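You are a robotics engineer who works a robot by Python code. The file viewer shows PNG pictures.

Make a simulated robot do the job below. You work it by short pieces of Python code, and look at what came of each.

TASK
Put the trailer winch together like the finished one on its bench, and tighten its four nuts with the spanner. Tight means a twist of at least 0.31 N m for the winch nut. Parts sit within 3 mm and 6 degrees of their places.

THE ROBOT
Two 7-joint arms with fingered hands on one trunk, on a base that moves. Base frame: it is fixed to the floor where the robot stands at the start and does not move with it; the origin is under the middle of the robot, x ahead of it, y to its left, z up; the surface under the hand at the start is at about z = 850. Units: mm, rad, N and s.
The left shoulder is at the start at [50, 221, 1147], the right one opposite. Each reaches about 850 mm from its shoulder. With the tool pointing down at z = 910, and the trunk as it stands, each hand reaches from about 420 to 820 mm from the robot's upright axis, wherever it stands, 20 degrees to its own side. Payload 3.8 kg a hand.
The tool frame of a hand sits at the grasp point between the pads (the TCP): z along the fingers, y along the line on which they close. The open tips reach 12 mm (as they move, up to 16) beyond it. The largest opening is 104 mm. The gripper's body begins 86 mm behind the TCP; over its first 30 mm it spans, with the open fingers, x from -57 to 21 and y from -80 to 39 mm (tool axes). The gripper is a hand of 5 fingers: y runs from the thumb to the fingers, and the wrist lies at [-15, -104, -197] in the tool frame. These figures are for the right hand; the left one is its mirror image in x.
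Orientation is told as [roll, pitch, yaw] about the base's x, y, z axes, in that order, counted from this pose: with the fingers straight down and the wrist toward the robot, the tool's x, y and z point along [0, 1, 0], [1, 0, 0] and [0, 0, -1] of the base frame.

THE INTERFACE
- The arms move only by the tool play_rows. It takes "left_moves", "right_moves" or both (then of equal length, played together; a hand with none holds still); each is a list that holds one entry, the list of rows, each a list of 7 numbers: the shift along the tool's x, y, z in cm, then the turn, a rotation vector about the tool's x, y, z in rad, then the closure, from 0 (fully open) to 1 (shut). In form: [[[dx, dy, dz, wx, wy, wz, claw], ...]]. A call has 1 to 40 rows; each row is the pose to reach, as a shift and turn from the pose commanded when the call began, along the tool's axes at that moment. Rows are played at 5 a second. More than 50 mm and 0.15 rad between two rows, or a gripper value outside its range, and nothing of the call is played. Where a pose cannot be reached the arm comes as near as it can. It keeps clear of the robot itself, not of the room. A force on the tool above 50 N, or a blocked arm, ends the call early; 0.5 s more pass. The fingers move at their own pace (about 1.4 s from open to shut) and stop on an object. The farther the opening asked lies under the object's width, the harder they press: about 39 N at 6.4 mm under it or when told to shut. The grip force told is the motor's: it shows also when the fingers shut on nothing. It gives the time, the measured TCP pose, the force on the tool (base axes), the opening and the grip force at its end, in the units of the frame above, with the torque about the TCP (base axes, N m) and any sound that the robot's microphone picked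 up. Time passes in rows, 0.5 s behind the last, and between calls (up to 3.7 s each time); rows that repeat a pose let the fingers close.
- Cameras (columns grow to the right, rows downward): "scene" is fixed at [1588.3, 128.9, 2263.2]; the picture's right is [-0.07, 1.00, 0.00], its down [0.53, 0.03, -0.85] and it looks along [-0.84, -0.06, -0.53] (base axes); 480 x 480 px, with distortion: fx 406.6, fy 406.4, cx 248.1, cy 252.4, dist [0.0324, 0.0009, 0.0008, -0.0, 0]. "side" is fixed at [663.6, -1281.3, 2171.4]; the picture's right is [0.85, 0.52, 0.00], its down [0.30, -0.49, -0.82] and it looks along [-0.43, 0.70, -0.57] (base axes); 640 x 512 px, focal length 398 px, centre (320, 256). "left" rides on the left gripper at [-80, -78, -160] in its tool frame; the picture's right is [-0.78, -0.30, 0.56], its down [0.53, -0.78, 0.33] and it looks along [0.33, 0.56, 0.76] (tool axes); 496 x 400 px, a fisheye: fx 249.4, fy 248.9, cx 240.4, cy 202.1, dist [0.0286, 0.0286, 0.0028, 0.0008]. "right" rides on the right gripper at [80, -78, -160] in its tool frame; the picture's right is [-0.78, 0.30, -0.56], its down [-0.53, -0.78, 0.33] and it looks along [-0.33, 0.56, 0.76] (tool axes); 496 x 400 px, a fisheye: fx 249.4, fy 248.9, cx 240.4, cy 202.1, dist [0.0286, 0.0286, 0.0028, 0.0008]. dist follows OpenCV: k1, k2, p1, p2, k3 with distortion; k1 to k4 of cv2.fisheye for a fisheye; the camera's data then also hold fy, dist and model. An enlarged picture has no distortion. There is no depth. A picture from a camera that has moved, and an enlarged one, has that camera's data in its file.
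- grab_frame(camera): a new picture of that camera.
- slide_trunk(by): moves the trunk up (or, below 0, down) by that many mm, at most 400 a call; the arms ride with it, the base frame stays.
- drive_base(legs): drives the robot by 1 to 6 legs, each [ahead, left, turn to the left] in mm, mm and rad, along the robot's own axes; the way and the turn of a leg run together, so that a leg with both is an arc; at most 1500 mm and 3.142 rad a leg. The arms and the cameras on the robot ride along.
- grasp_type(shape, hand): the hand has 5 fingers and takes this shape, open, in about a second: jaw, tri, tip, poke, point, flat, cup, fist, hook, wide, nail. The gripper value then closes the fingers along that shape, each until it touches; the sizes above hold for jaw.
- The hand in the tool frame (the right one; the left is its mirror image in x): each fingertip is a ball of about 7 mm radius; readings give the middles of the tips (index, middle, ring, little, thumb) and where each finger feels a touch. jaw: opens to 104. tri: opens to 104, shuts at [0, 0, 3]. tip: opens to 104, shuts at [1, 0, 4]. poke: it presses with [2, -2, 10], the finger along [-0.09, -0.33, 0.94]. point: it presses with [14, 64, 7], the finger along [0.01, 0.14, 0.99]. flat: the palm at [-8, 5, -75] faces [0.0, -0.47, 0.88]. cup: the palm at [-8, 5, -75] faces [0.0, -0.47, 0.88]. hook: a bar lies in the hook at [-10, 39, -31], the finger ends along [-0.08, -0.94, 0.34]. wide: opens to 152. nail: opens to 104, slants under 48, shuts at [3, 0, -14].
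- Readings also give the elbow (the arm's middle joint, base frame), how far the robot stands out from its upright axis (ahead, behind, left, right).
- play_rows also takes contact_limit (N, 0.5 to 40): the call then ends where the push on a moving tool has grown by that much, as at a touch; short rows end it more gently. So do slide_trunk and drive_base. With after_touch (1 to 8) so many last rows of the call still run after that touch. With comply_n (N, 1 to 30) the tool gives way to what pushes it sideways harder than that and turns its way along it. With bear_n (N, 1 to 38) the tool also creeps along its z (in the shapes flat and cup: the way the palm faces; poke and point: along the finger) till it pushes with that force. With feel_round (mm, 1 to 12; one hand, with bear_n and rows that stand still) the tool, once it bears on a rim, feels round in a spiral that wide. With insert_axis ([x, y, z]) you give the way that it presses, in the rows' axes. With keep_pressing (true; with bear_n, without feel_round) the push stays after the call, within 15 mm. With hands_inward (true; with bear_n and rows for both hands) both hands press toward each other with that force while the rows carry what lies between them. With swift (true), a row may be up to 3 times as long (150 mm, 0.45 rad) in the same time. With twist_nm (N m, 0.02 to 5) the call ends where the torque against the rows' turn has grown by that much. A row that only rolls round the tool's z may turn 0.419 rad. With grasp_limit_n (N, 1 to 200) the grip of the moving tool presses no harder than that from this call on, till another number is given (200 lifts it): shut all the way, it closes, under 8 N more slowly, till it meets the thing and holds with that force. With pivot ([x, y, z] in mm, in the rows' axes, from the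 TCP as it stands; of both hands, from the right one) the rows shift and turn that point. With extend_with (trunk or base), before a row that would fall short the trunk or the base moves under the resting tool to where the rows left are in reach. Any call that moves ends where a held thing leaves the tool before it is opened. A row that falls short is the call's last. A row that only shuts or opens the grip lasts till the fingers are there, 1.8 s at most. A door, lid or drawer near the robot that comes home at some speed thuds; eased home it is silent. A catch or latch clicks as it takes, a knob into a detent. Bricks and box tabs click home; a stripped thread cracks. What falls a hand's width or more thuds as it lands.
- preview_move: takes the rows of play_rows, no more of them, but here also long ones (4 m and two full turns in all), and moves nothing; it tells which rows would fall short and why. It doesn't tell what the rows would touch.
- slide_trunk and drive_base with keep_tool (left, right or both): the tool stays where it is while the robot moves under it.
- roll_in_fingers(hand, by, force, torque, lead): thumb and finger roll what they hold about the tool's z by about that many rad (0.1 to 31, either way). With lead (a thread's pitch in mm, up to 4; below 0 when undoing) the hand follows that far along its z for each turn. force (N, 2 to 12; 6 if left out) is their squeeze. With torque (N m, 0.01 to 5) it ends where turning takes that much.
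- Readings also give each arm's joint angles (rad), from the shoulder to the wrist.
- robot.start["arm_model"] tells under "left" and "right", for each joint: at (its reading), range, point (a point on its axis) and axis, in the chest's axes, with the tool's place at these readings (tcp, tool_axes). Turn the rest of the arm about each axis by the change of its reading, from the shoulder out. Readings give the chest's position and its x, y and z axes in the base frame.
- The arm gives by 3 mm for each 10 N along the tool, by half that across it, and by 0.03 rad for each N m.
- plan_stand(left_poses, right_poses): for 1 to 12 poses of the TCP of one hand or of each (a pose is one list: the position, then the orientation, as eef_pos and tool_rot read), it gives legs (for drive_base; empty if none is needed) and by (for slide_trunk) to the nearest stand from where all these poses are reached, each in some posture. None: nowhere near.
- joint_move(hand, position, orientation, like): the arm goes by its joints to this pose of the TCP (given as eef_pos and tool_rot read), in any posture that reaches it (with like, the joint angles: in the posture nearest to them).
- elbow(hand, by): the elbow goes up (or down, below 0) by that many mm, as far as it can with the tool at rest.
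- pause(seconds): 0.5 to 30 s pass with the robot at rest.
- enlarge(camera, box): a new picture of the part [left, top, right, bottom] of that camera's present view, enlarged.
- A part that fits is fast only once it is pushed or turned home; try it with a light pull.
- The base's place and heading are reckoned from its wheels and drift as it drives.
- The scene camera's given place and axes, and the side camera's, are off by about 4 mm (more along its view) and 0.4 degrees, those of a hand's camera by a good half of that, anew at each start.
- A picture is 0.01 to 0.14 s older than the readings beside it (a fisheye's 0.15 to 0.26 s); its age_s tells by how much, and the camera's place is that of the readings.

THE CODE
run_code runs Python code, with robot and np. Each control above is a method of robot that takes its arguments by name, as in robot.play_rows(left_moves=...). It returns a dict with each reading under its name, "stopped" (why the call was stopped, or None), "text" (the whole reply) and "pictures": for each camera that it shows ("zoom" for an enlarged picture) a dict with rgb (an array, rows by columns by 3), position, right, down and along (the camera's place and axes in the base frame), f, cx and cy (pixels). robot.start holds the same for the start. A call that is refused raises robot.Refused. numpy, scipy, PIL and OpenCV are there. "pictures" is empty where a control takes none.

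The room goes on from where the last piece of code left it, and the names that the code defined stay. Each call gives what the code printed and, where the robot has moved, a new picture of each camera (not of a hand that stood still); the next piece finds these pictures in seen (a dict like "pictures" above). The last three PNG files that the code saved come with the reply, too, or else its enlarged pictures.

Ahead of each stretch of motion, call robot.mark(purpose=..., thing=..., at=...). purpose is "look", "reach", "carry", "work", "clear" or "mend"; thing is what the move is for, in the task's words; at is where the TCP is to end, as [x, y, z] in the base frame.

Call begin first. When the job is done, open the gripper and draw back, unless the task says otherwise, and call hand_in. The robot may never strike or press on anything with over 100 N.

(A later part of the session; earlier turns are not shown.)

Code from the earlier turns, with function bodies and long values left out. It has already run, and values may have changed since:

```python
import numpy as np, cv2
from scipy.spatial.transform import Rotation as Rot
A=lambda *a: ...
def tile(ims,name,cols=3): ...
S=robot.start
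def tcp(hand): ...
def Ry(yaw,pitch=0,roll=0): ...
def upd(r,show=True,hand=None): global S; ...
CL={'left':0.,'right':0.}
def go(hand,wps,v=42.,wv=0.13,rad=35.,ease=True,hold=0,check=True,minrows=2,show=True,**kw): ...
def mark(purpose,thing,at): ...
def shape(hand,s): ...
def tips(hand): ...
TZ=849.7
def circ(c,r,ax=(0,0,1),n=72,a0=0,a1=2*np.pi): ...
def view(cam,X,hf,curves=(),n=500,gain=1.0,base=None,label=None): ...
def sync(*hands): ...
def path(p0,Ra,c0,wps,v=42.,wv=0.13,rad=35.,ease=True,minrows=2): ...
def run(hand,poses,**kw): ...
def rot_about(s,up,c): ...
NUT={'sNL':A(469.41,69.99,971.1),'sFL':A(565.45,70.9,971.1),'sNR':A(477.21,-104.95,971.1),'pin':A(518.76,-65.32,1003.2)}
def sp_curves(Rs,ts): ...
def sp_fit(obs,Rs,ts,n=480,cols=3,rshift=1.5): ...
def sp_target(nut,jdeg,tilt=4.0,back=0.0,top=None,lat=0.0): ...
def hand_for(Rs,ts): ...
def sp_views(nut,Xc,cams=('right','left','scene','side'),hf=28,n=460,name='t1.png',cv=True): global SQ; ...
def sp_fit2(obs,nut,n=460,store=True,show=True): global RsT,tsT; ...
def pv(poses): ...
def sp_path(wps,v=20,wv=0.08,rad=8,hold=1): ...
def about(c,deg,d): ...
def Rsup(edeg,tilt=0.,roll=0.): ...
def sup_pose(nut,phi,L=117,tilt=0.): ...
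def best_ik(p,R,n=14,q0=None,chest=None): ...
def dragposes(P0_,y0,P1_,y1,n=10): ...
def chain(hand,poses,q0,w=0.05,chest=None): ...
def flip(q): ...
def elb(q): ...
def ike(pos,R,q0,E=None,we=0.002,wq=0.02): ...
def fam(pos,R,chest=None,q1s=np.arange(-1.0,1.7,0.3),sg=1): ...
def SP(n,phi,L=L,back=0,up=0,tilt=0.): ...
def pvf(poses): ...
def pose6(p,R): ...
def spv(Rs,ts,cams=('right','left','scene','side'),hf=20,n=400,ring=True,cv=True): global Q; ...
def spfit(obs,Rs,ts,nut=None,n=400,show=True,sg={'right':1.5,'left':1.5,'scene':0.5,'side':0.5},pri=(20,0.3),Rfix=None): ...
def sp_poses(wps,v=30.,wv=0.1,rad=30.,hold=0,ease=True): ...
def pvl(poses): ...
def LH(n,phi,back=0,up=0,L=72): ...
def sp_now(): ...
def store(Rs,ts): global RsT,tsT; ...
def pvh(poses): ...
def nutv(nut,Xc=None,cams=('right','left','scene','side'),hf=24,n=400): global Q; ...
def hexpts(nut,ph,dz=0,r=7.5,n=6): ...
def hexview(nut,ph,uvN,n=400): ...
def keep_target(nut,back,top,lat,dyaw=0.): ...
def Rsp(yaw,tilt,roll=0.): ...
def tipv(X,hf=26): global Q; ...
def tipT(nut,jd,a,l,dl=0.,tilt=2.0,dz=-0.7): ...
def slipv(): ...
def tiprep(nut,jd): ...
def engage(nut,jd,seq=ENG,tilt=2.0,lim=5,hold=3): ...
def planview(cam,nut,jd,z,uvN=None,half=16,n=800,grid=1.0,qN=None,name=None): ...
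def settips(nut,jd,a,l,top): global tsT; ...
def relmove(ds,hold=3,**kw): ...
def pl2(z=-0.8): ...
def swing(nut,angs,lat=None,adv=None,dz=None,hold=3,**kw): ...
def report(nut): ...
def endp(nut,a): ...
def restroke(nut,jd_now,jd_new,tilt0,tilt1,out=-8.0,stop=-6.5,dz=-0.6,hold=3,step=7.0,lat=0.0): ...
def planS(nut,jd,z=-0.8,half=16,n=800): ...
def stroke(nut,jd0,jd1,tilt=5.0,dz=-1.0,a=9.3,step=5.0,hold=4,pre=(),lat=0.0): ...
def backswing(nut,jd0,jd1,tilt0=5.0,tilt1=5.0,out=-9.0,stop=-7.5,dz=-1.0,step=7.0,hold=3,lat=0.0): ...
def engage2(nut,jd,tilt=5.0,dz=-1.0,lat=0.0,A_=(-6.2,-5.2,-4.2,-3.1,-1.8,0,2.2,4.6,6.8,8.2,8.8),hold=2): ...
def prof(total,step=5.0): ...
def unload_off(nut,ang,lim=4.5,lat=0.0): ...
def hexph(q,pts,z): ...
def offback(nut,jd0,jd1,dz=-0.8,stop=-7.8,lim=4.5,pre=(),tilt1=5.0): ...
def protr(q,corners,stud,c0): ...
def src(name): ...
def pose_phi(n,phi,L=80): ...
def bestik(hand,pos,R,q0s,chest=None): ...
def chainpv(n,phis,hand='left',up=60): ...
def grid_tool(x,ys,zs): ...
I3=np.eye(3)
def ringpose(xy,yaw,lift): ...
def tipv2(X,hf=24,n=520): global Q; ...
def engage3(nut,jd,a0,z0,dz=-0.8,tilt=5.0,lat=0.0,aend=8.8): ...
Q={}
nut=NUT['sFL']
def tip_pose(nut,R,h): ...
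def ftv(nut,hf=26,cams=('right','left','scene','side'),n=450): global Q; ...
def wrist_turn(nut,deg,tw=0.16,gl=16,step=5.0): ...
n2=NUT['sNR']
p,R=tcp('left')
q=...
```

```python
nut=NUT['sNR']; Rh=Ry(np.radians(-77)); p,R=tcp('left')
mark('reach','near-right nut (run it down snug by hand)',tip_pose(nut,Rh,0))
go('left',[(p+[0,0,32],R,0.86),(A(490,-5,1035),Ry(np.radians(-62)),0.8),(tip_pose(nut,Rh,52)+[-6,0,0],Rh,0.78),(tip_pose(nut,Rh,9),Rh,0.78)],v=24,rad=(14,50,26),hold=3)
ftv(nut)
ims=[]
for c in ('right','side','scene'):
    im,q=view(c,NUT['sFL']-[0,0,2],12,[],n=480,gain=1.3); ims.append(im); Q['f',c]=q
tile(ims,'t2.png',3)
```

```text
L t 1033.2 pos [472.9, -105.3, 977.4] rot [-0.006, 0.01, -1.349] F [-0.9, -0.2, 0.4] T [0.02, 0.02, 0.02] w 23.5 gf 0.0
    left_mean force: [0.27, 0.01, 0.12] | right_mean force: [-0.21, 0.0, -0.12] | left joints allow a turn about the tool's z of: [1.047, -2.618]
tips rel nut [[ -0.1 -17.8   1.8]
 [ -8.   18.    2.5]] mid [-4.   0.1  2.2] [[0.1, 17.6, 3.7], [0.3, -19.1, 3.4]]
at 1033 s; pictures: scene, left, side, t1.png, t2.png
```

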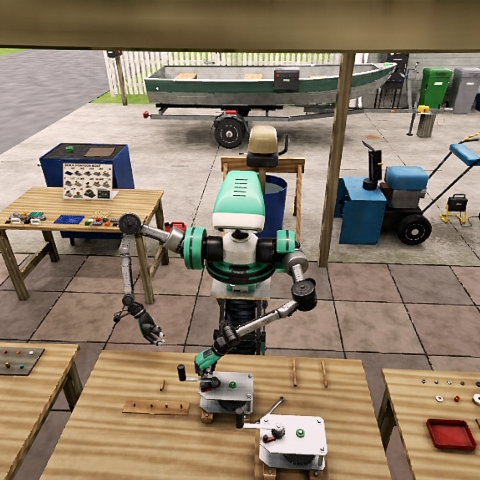

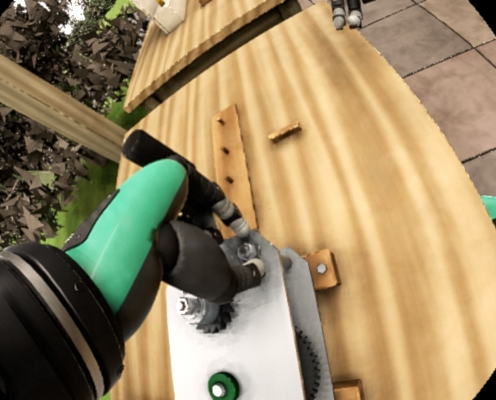

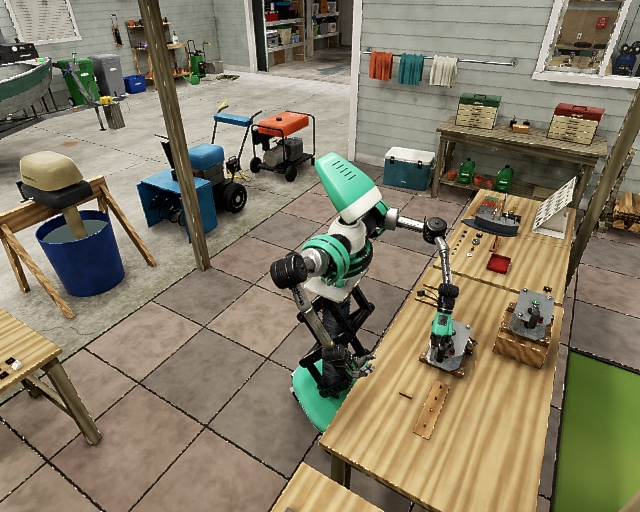

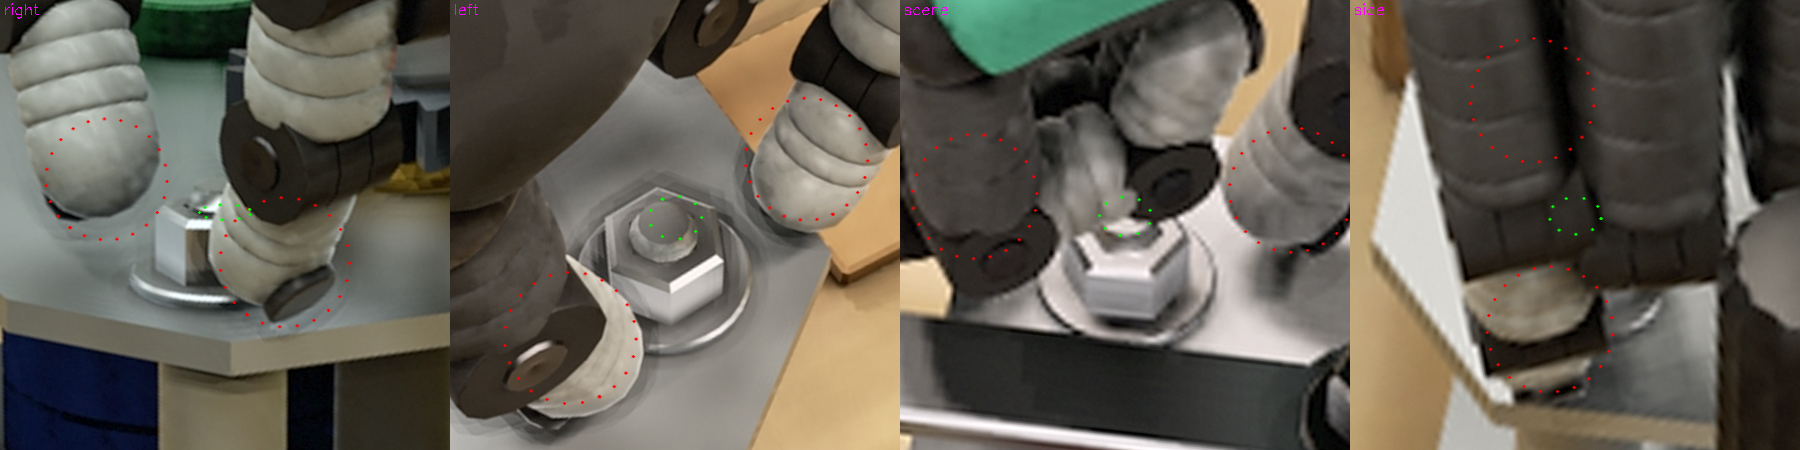

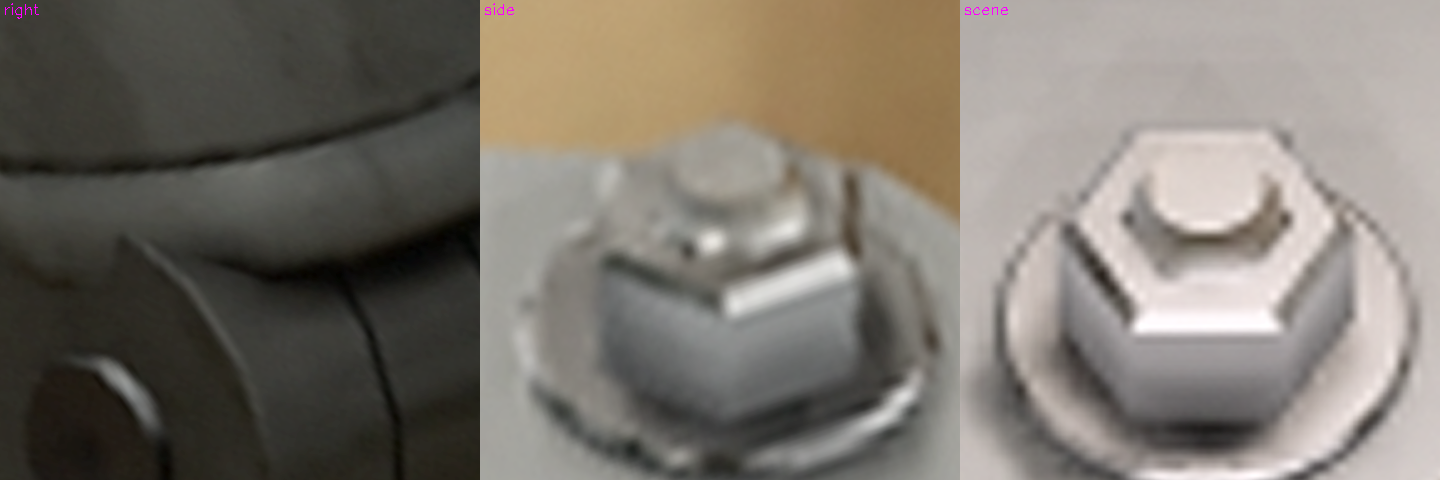

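```python
p,R=tcp('left'); P=p+[5.2,0,0]
mark('reach','near-right nut (run it down snug by hand)',P+[0,0,-4])
ps=[(p+[2.5,0,0.5],R,0.79),(P,R,0.8)]+[(P+[0,0,-z],R,0.82) for z in (1.5,2.8,3.9,4.9,5.8)]
run('left',ps,contact_limit=2.0)
r=robot.play_rows(left_moves=[[[0,0,0,0,0,0,1.0]]*3],grasp_limit_n=7,bear_n=5); CL['left']=1.0; upd(r,True,'left')
ftv(nut,hf=20)
```

```text
L t 1034.8 pos [477.8, -105.3, 974.1] rot [-0.006, 0.012, -1.349] F [1.0, 0.3, -0.1] T [0.02, -0.03, 0.03] w 17.3 gf 0.1
STOPPED: stopped in row 5 (left hand): the force on the tool changed by as much as was asked; the commanded pose now lies on the row's line, as far along as the tool got
    left joints allow a turn about the tool's z of: [1.047, -2.618] | stopped in row 5 (left hand): the force on the tool changed by as much as was asked; the commanded pose now lies on the row's line, as far along as the tool got
L t 1036.8 pos [478.2, -105.4, 973.7] rot [-0.005, 0.008, -1.349] F [0.2, 1.8, 5.5] T [0.03, 0.01, 0.01] w 6.3 gf 6.8
    left_mean force: [-0.11, 1.14, 5.0] | left_touch: [[-2.0, 6.6, 6.2], -, -, -, [-0.6, -9.2, 4.6]] | right_mean force: [0.26, -0.34, -0.3] | left joints allow a turn about the tool's z of: [1.047, -2.618]
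tips rel nut [[ 1.9 -9.6 -2.8]
 [-1.5 13.5 -1.2]] mid [ 0.2  1.9 -2. ] [[-1.8, 9.1, 4.9], [-0.1, -14.2, 3.4]]
at 1037 s; pictures: scene, left, side, t1.png
```

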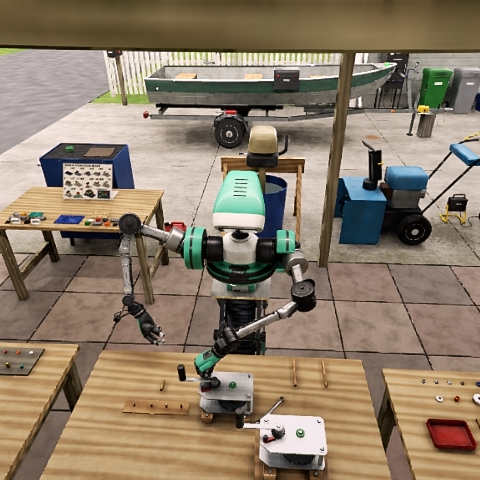

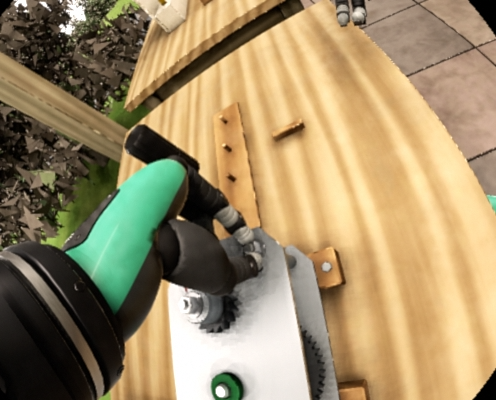

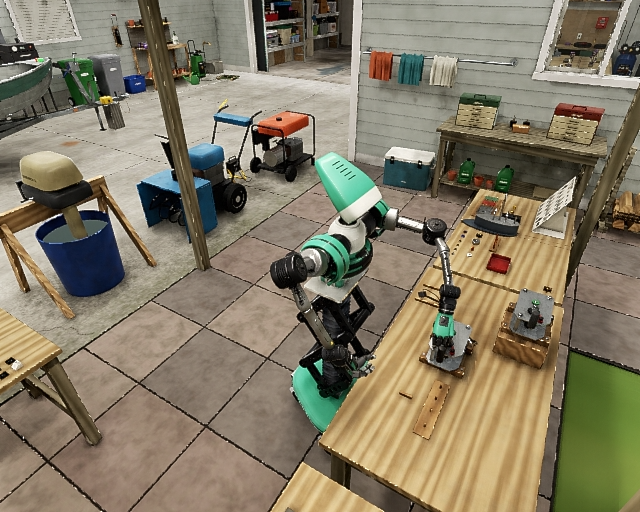

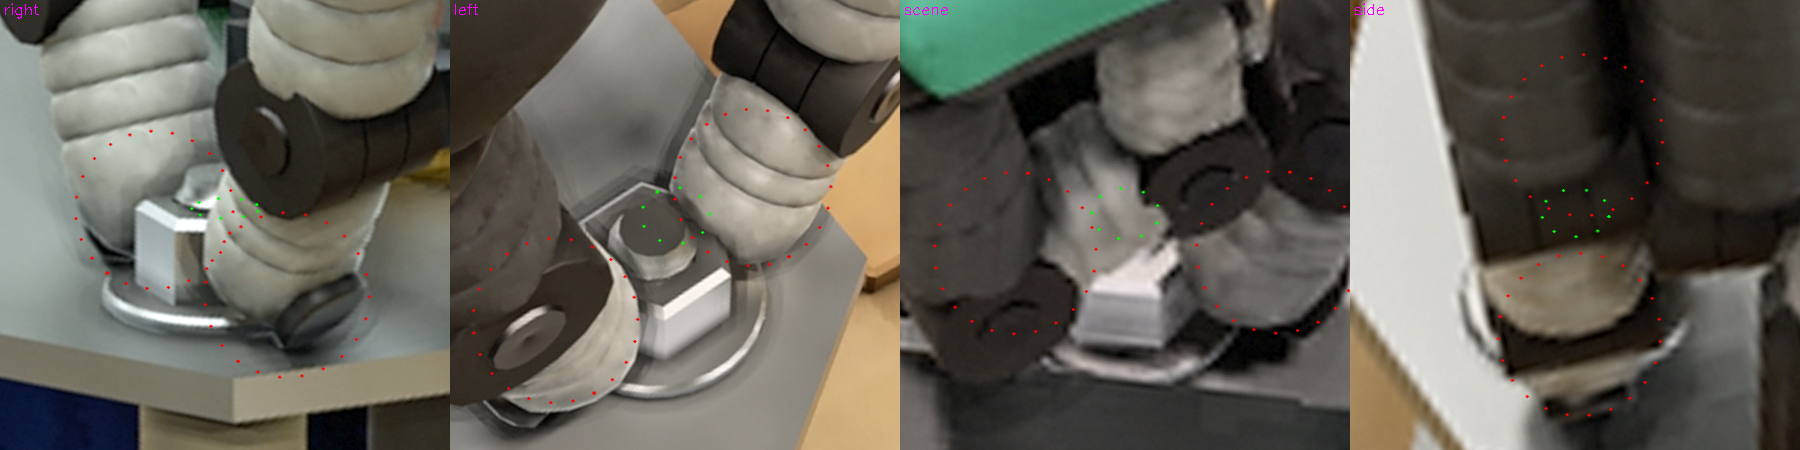

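```python
def wrist_turn2(c,deg,gl=8,bear=5,step=6.0):
    p,R=tcp('left'); ps=[]
    for a in prof(-deg,step):
        D=Rot.from_euler('z',np.radians(a)).as_matrix(); ps.append((c+D@(p-c),D@R,1.0))
    run('left',ps+[ps[-1]],bear_n=bear,grasp_limit_n=gl)
    print('turned',np.degrees(Rot.from_matrix(tcp('left')[1]@R.T).as_rotvec()[2]).round(1),'torque',S['left_wrist_torque'],[S['left_fingertips'][k] for k in (0,4)])
T=tips('left'); c=(T[0]+T[4])/2+[0.3,-0.6,0]
mark('work','near-right nut (run it down snug by hand)',tcp('left')[0])
wrist_turn2(c,62); ftv(nut,hf=20)
```

```text
L t 1039.8 pos [476.8, -106.9, 972.5] rot [-0.01, 0.006, -2.434] F [-0.4, 0.0, 5.2] T [-0.04, 0.08, 0.03] w 4.6 gf 8.1
    left_touch: [[-0.9, 7.3, 7.8], -, -, -, [0.5, -8.4, 3.4]] | left joints allow a turn about the tool's z of: [0.0, -3.665]
turned -62.2 torque [-0.04, 0.08, 0.03] [[-0.7, 6.1, 3.2], [-0.1, -11.1, 3.4]]
tips rel nut [[-6.1 -4.6 -1.6]
 [ 7.4  6.2 -1.7]] mid [ 0.7  0.8 -1.7] [[-0.7, 6.1, 3.2], [-0.1, -11.1, 3.4]]
at 1040 s; pictures: scene, left, side, t1.png
```

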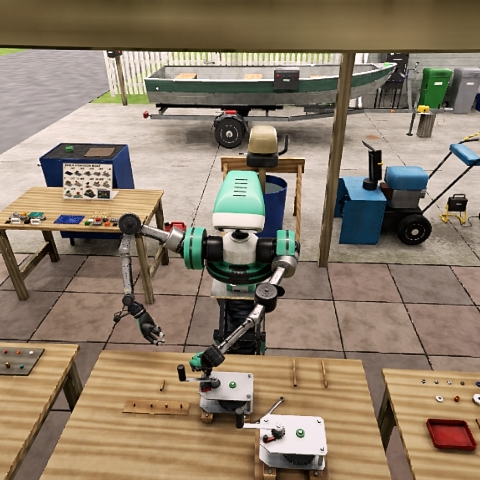

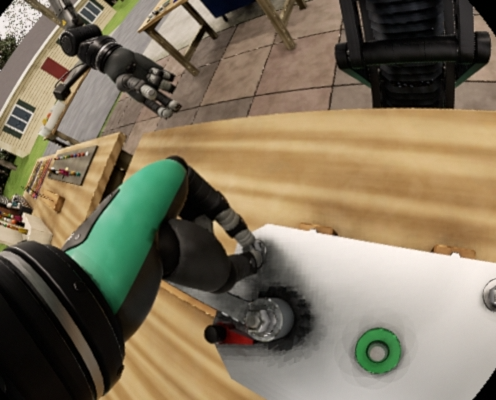

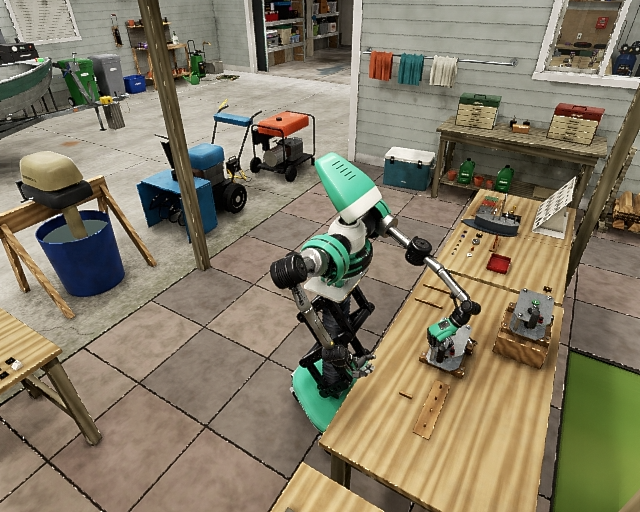

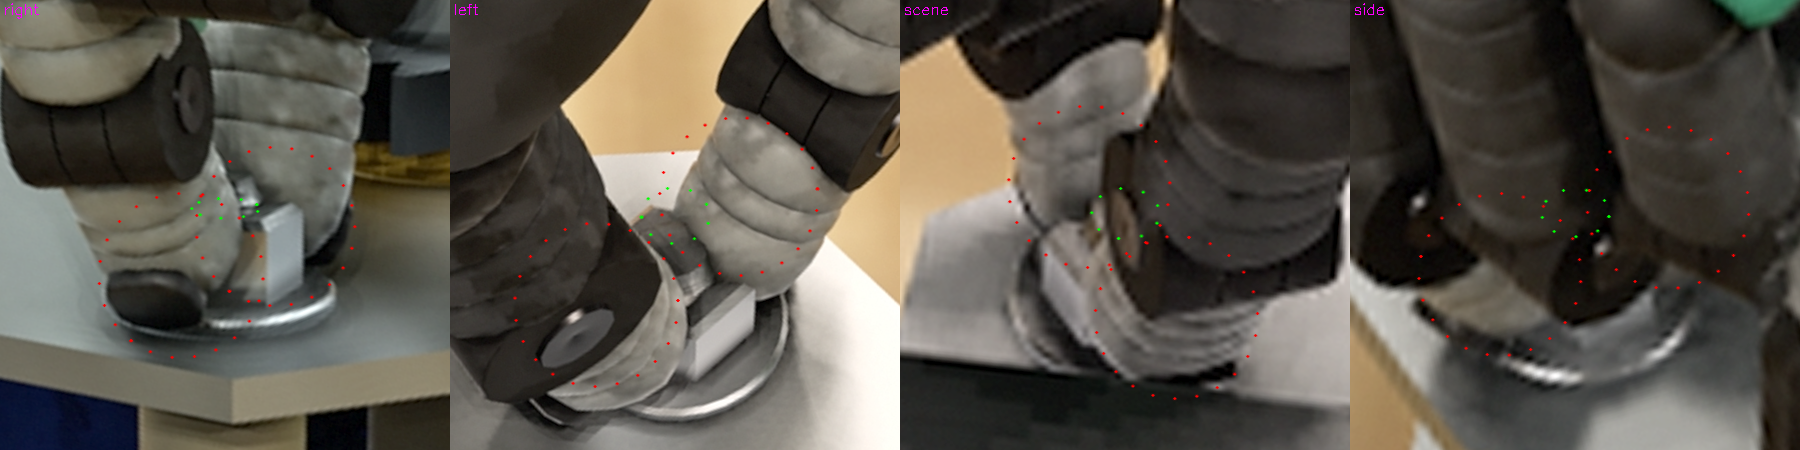

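```python
p,R=tcp('left'); T=tips('left'); c=A(477.6,-104.3,0)
def about_c(yaw,z): Rr=Ry(np.radians(yaw)); q=c-Rr@A(-0.9,-0.6,0); q[2]=z; return q,Rr
mark('work','near-right nut (run it down snug by hand)',about_c(-136,973)[0])
ps=[about_c(-139,975)+(0.82,),about_c(-136,977.5)+(0.8,)]+[about_c(y,978)+(0.8,) for y in (-129,-121,-113,-105,-97,-90)]+[about_c(-85,977)+(0.81,),about_c(-83,975.3)+(0.82,),about_c(-83,974.2)+(0.82,)]
# the first rows start from the commanded pose, which lies 1.5 mm under the measured one
ps=[(q+[0,0,1.3],Rr,cl) for q,Rr,cl in ps]
run('left',ps)
r=robot.play_rows(left_moves=[[[0,0,0,0,0,0,0.82]]*2+[[0,0,0,0,0,0,1.0]]*2],grasp_limit_n=10,bear_n=8); CL['left']=1.0; upd(r,True,'left')
ftv(nut,hf=20)
```

```text
L t 1042.5 pos [478.7, -104.7, 974.9] rot [0.004, -0.001, -1.448] F [1.0, 0.7, 2.6] T [-0.18, -0.04, 0.04] w 17.7 gf 0.0
    left joints allow a turn about the tool's z of: [0.873, -2.618]
L t 1044.2 pos [478.3, -102.8, 975.6] rot [0.005, -0.001, -1.447] F [-1.9, 3.5, 8.4] T [0.08, 0.01, 0.02] w 7.2 gf 5.7
    left_mean force: [0.94, 0.92, 7.74] | left_touch: [-, -, -, -, [0.1, -5.1, 4.0]] | right_mean force: [-0.01, -0.09, 0.06] | left joints allow a turn about the tool's z of: [0.873, -2.618]
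tips rel nut [[  3.3 -12.5  -0.4]
 [  0.2  11.5   0. ]] mid [ 1.7 -0.5 -0.2] [[0.0, 14.9, 4.3], [-0.1, -9.3, 3.9]]
at 1044 s; pictures: scene, left, side, t1.png
```

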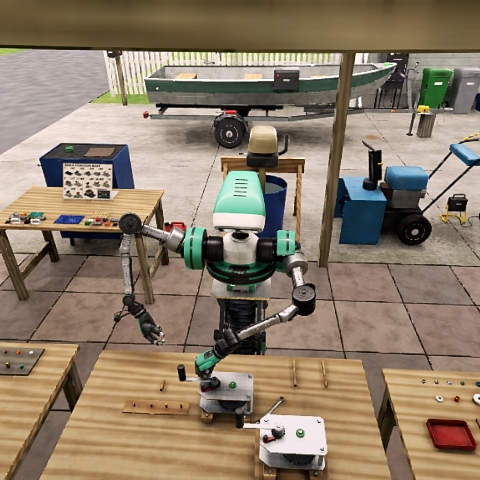

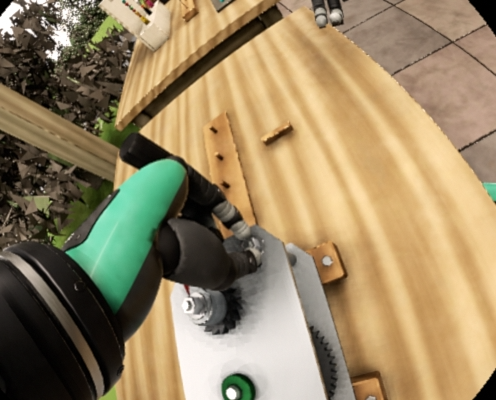

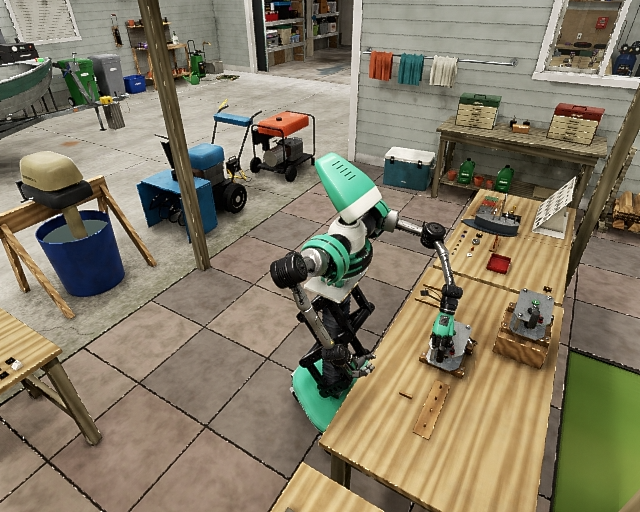

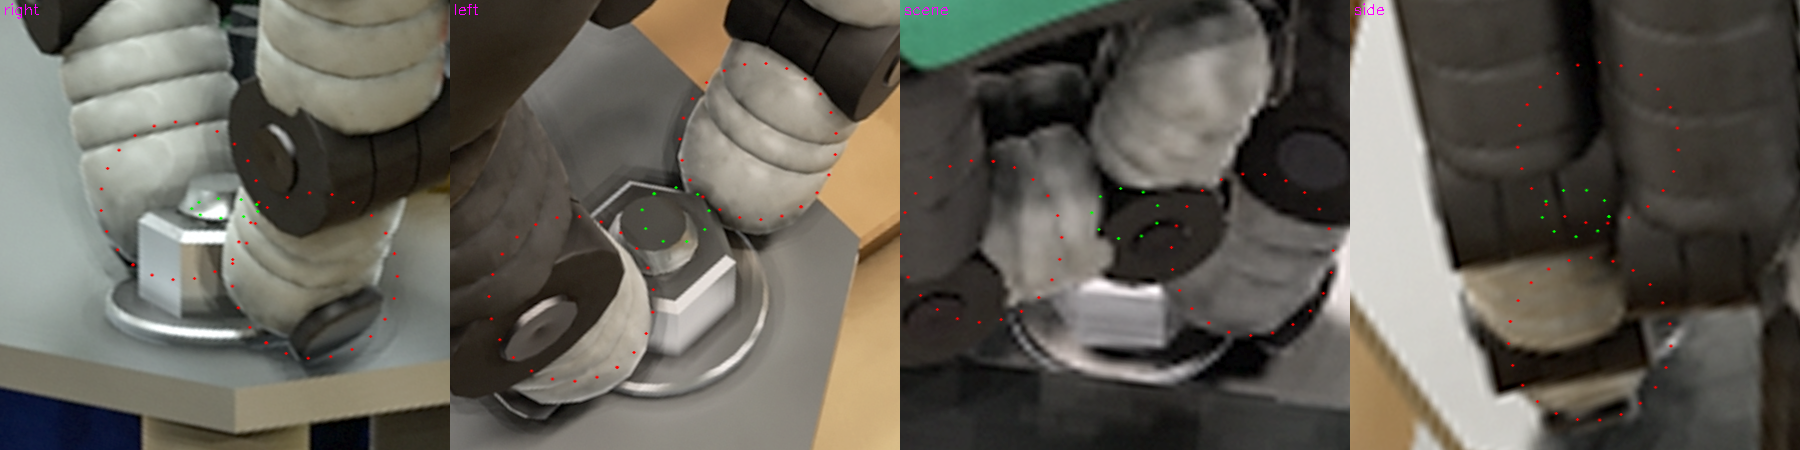

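```python
mark('work','near-right nut (run it down snug by hand)',tcp('left')[0])
wrist_turn2(A(477.9,-104.0,970),56,gl=10,bear=6); ftv(nut,hf=20)
```

```text
L t 1047.1 pos [480.7, -106.4, 979.8] rot [0.013, 0.0, -2.42] F [3.3, -1.4, 4.8] T [-0.04, -0.02, 0.0] w 5.2 gf 9.4
    left_touch: [[-2.4, 7.1, 8.4], -, -, -, [-3.8, -6.3, 10.6]] | left joints allow a turn about the tool's z of: [0.0, -3.665]
turned -55.7 torque [-0.04, -0.02, 0.0] [[-1.1, 7.1, 1.8], [-0.9, -3.9, 1.3]]
tips rel nut [[-2.9 -5.4  6.9]
 [ 5.5  1.7  7.4]] mid [ 1.3 -1.8  7.1] [[-1.1, 7.1, 1.8], [-0.9, -3.9, 1.3]]
at 1047 s; pictures: scene, left, side, t1.png
```

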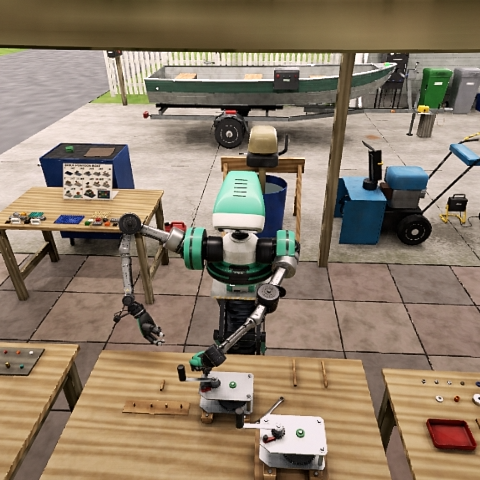

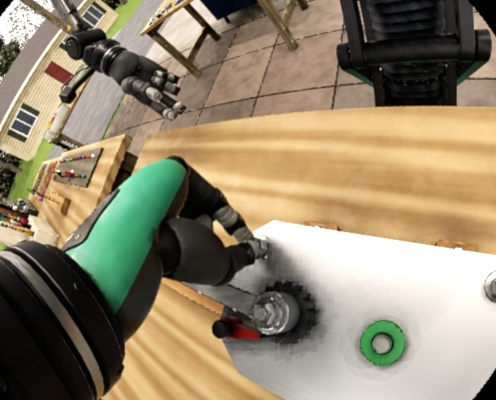

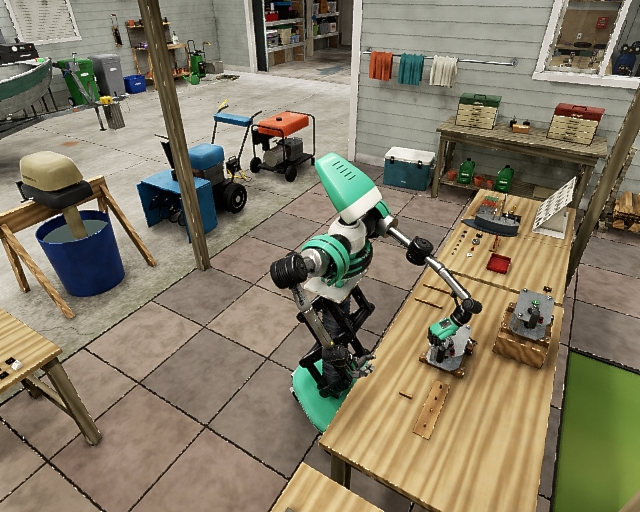

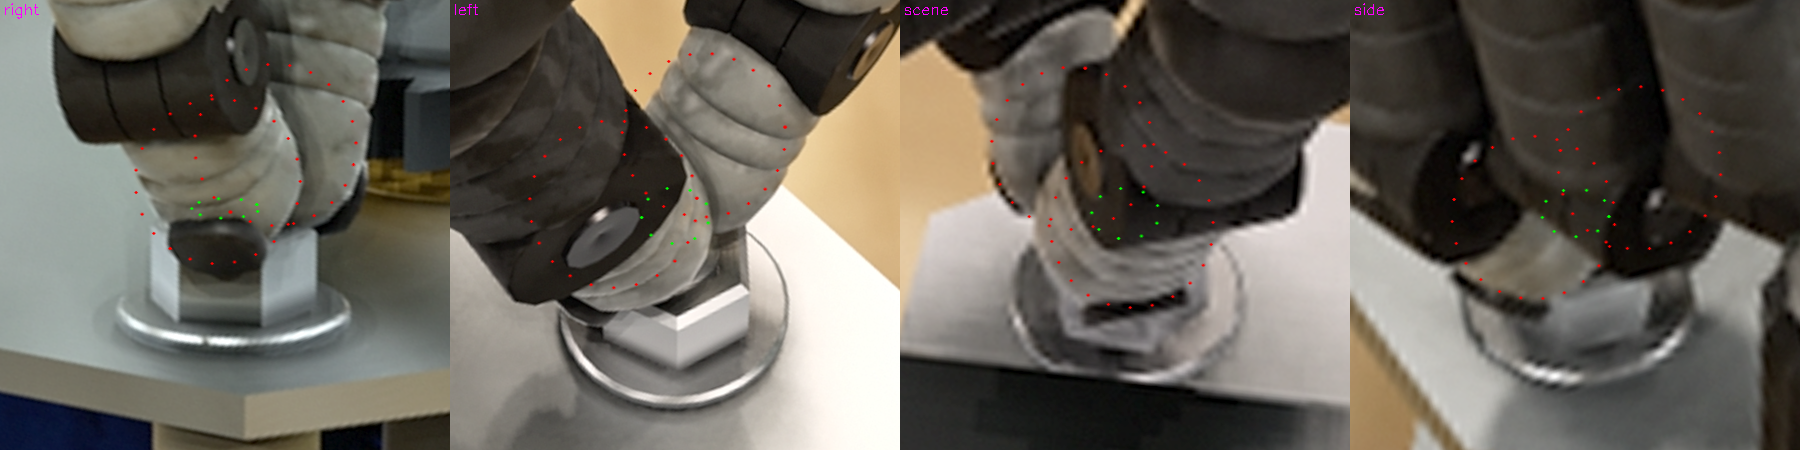

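```python
ringP=A(485.5,203.3,TZ+8); Rh=Ry(np.radians(46)); p,R=tcp('left')
hov=A(ringP[0],ringP[1],905)
mark('mend','spanner (reach for its ring to prop it on the rail)',A(ringP[0],ringP[1],862))
go('left',[(p+[-2,2,34],Ry(np.radians(-130)),0.8),(A(455,-20,1035),Ry(np.radians(-75)),0.7),(A(470,170,1005),Ry(np.radians(5)),0.5),(hov,Rh,0.3)],v=30,wv=0.14,rad=(16,60,70))
shape('left','nail')
p,R=tcp('left'); hov=A(ringP[0],ringP[1],862.)+2.0*Rh[:,0]
go('left',[(hov+[0,0,16],Rh,0.6),(hov,Rh,0.69)],v=12,rad=10,hold=3)
sync('left'); T=tips('left'); print(tcp('left')[0],T[[0,4]],S['left_fingertips'])
ims=[]
for c in ('left','scene'):
    im,q=view(c,ringP+[0,0,8],40,[np.vstack([circ(T[0],7,n=16),circ(T[4],7,n=16)]),circ(np.r_[((T[0]+T[4])/2)[:2],TZ+8],10.5,n=20)],n=700,gain=1.4); ims.append(im); Q['g',c]=q
tile(ims,'t1.png',2)
ims=[]
for k in ['sNL','sFL','sNR','pin']:
    im,q=view('right',NUT[k]-[0,0,2],12,[],n=480,gain=1.3); ims.append(im); Q['r',k]=q
tile(ims,'t2.png',4)
```

```text
L t 1052.8 pos [485.7, 206.1, 903.8] rot [0.007, 0.002, 0.798] F [-0.5, 0.0, -0.9] T [-0.02, -0.07, -0.01] w 73.9 gf 0.1
    left joints allow a turn about the tool's z of: [1.396, -1.396]
left nail [[-0.2, 55.6, 3.3], [9.7, -3.9, -46.8], [25.5, -7.2, -55.3], [36.3, -7.5, -62.0], [0.2, -58.6, 1.0]] 94.4
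L t 1056.1 pos [485.2, 203.0, 862.3] rot [0.002, -0.006, 0.808] F [-0.7, -0.1, -0.8] T [0.0, -0.01, 0.01] w 33.0 gf 0.1
    left_mean force: [-0.2, 0.1, 0.02] | right_mean force: [0.03, -0.12, -0.27] | left joints allow a turn about the tool's z of: [1.396, -1.571]
[485.16 204.13 862.83] [[502.17 218.72 876.59]
 [469.3  185.52 878.16]] [[-2.2, 22.4, -13.6], [9.7, -3.9, -46.8], [25.5, -6.9, -54.8], [36.7, -8.3, -61.9], [-1.4, -24.3, -15.5]]
at 1056 s; pictures: scene, left, side, t1.png, t2.png
```

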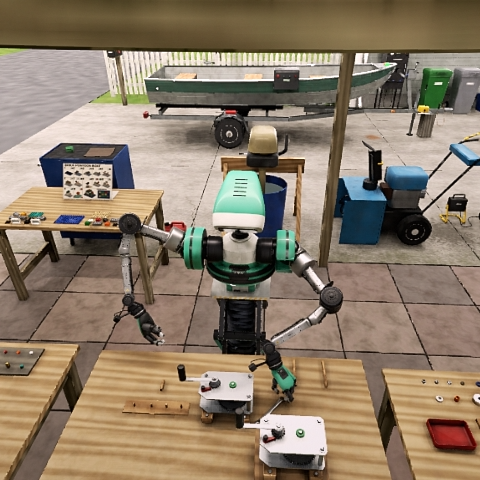

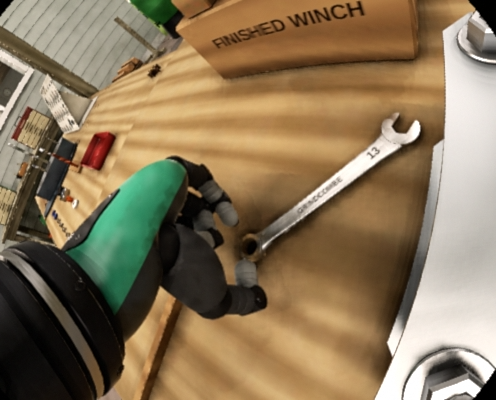

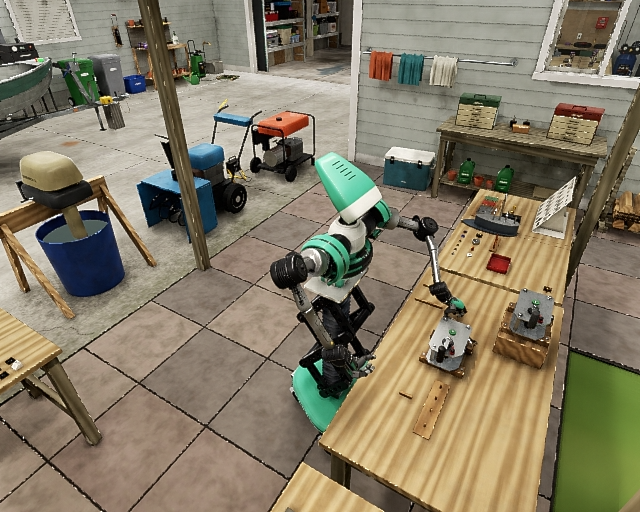

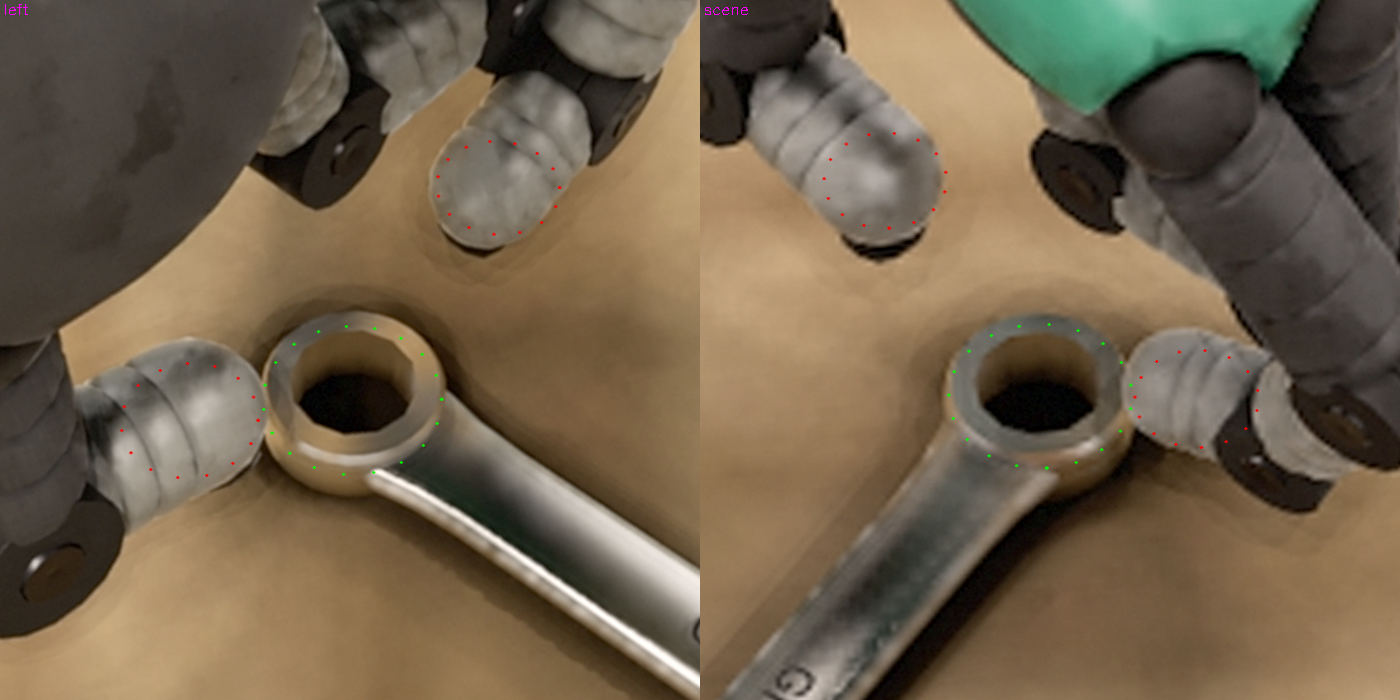

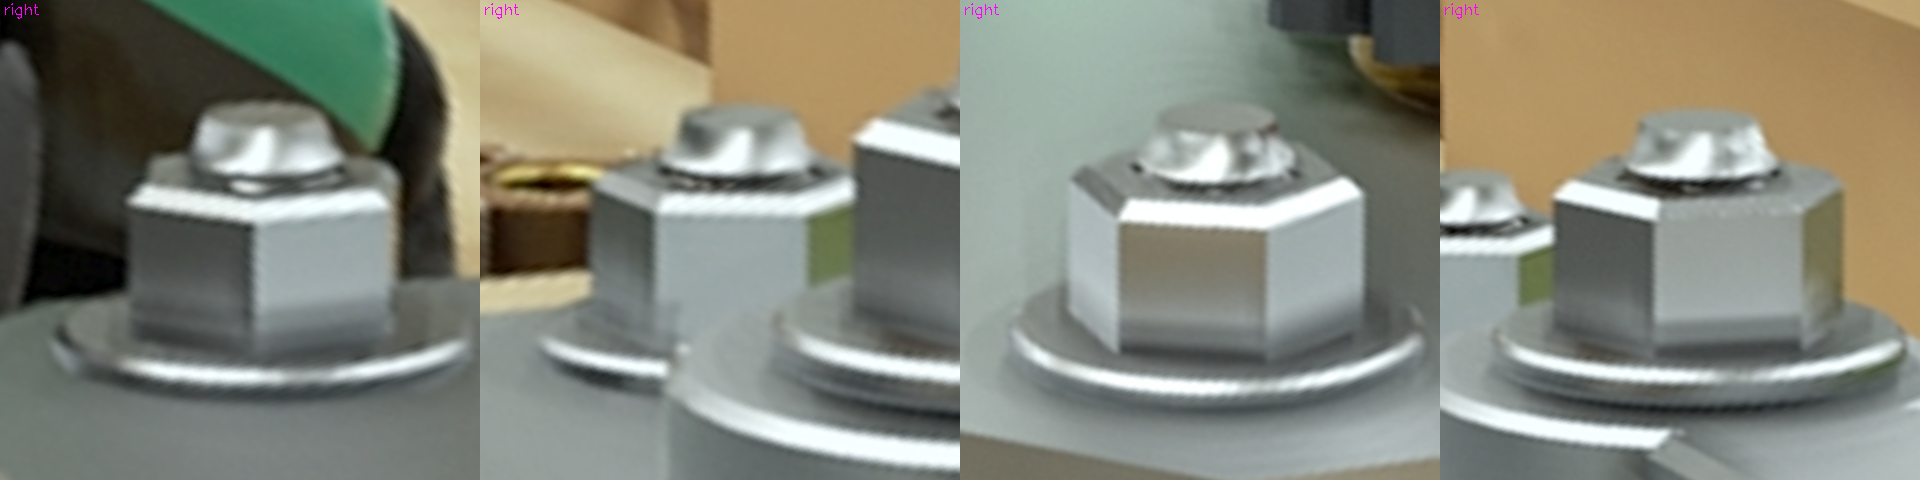

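```python
protr(Q['r','sNL'],[(129,205),(252,222),(389,208)],(263,114),NUT['sNL'])
protr(Q['r','sFL'],[(111,196),(177,213),(328,213)],(256,117),NUT['sFL'])
protr(Q['r','sNR'],[(109,181),(160,220),(308,229),(403,193)],(256,117),NUT['sNR'])
protr(Q['r','pin'],[(114,198),(216,219),(362,213),(402,188)],(260,122),NUT['pin'])
pl,Rl=tcp('left'); Pg=A(pl[0]-0.2,pl[1]+0.0,841.0)
mark('mend','spanner (pinch its ring)',Pg+[0,0,2])
ps=[(A(Pg[0],Pg[1],z),Rl,0.69) for z in (858,853,849,846.5,844.5,842.6,841.0)]
run('left',ps,contact_limit=3)
if S['left_eef_pos'][2]<846:
    r=robot.play_rows(left_moves=[[[0,0,0,0,0,0,1.0]]*3],grasp_limit_n=5,bear_n=3); CL['left']=1.0; upd(r,True,'left'); print(S['left_fingertips'])
sync('left'); T=tips('left'); ims=[]
for c in ('left','scene'):
    im,q=view(c,ringP,34,[],n=500,gain=1.4); ims.append(im); Q['g',c]=q
tile(ims,'t1.png',2)
```

```text
centre [470.58  69.83 971.63] phase 11.1 stud above chamfer foot 3.88 res 1.2
centre [566.35  70.77 971.61] phase 34.5 stud above chamfer foot 3.71 res 7.2
centre [ 478.07 -104.92  971.78] phase 28.4 stud above chamfer foot 3.63 res 1.7
centre [ 519.73  -65.46 1003.61] phase 48.4 stud above chamfer foot 3.55 res 3.2
L t 1058.2 pos [483.6, 203.3, 843.0] rot [0.0, -0.008, 0.807] F [0.2, 0.6, 3.4] T [-0.03, -0.01, 0.01] w 32.2 gf 0.0
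STOPPED: stopped in row 7 (left hand): the force on the tool changed by as much as was asked; the commanded pose now lies on the row's line, as far along as the tool got
    left_touch: [[-6.0, 18.8, -7.0], -, -, -, [-2.2, -24.6, -6.9]] | left joints allow a turn about the tool's z of: [1.396, -1.745] | stopped in row 7 (left hand): the force on the tool changed by as much as was asked; the commanded pose now lies on the row's line, as far along as the tool got
L t 1059.3 pos [483.5, 203.1, 843.2] rot [0.0, -0.008, 0.807] F [0.3, -0.6, 1.8] T [0.0, -0.03, 0.03] w 15.5 gf 4.9
    left_mean force: [0.01, 0.01, 2.75] | left_touch: [[-4.7, 9.7, -10.5], -, -, -, [-2.0, -11.8, -12.8]] | right_mean force: [-0.07, -0.02, 0.02] | left joints allow a turn about the tool's z of: [1.396, -1.745]
[[-3.4, 13.7, -13.9], [9.7, -3.9, -46.8], [25.5, -6.9, -54.8], [36.7, -8.3, -61.9], [-2.3, -17.1, -14.7]]
at 1059 s; pictures: scene, left, side, t1.png
```

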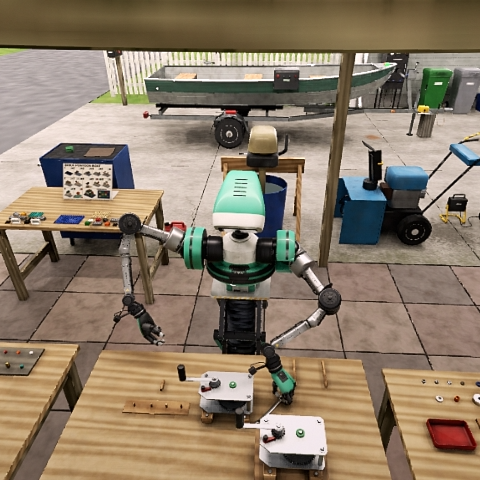

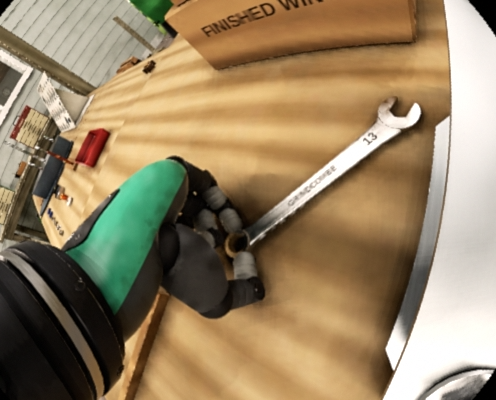

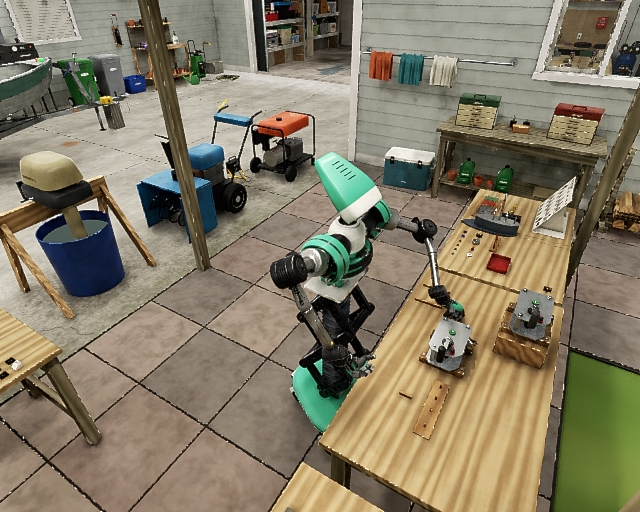

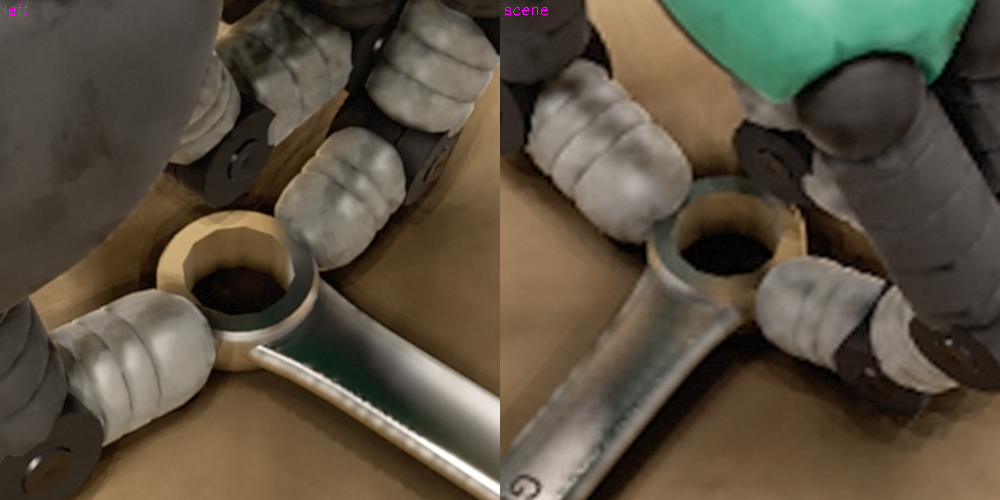

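```python
pl,Rl=tcp('left'); r0=A(483.5,203.5,856.5); h0=A(605.,112.)
R00=Rsp(np.degrees(np.arctan2(h0[1]-r0[1],h0[0]-r0[0])),0.5)
way=[(A(479,206,10),I3,1),(A(400,222,21),I3,1),(A(385,262,22),I3,1)]
pp=[q[0] for q in path(A(r0[0],r0[1],0),I3,1,way,v=13,rad=(6,25))]
h=h0.copy(); prev=r0[:2]; out=[]
for q in pp:
    for t in np.linspace(0,1,8)[1:]:
        c=prev+(q[:2]-prev)*t; d=h-c; h=c+d/np.linalg.norm(d)*152
    prev=q[:2]; out.append((q[0],q[1],q[2],h[0],h[1],np.degrees(np.arctan2(*(h-prev)[::-1]))))
out=np.array(out); yw=-37+(out[:,5]+37)*0.4
ps=[ringpose(o[:2],y,o[2]) for o,y in zip(out,yw)]
ps+=[ringpose(out[-1,:2],yw[-1],z) for z in (19.5,17,15.8,15.8,15.8)]
print(len(ps),out.round().T)
mark('mend','spanner (prop its tail on the rail)',ps[-1][0]); run('left',ps); print(S['left_fingertips'])
sync('left'); ims=[]
for c in ('left','right','scene'):
    im,q=view(c,A(445,218,860),100,[],n=600,gain=1.4); ims.append(im); Q['g',c]=q
tile(ims,'t1.png',3)
```

```text
18 [[482. 475. 464. 453. 441. 430. 418. 408. 399. 393. 389. 386. 385.]
 [205. 207. 209. 211. 214. 216. 219. 223. 231. 241. 252. 259. 262.]
 [  4.  10.  12.  14.  15.  17.  18.  20.  21.  21.  22.  22.  22.]
 [603. 598. 589. 580. 571. 562. 552. 542. 532. 523. 515. 510. 508.]
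 [113. 117. 123. 129. 135. 140. 146. 151. 157. 162. 167. 171. 172.]
 [-37. -36. -34. -33. -31. -30. -29. -28. -29. -31. -34. -36. -36.]]
L t 1063.0 pos [383.6, 262.6, 858.2] rot [0.1, 0.011, 0.811] F [1.1, -0.5, 1.9] T [0.01, 0.0, -0.05] w 13.0 gf 5.0
    left_mean force: [-0.66, 0.36, 1.03] | left_touch: [[-4.3, 8.9, -11.8], -, -, -, [-0.8, -10.3, -12.4]] | right_mean force: [0.35, 0.44, 0.23] | left joints allow a turn about the tool's z of: [1.396, -1.222]
[[-4.2, 12.9, -12.9], [9.0, -2.7, -57.2], [24.9, -5.1, -64.5], [35.7, -6.3, -68.9], [-2.5, -15.7, -15.0]]
at 1063 s; pictures: scene, left, side, t1.png
```

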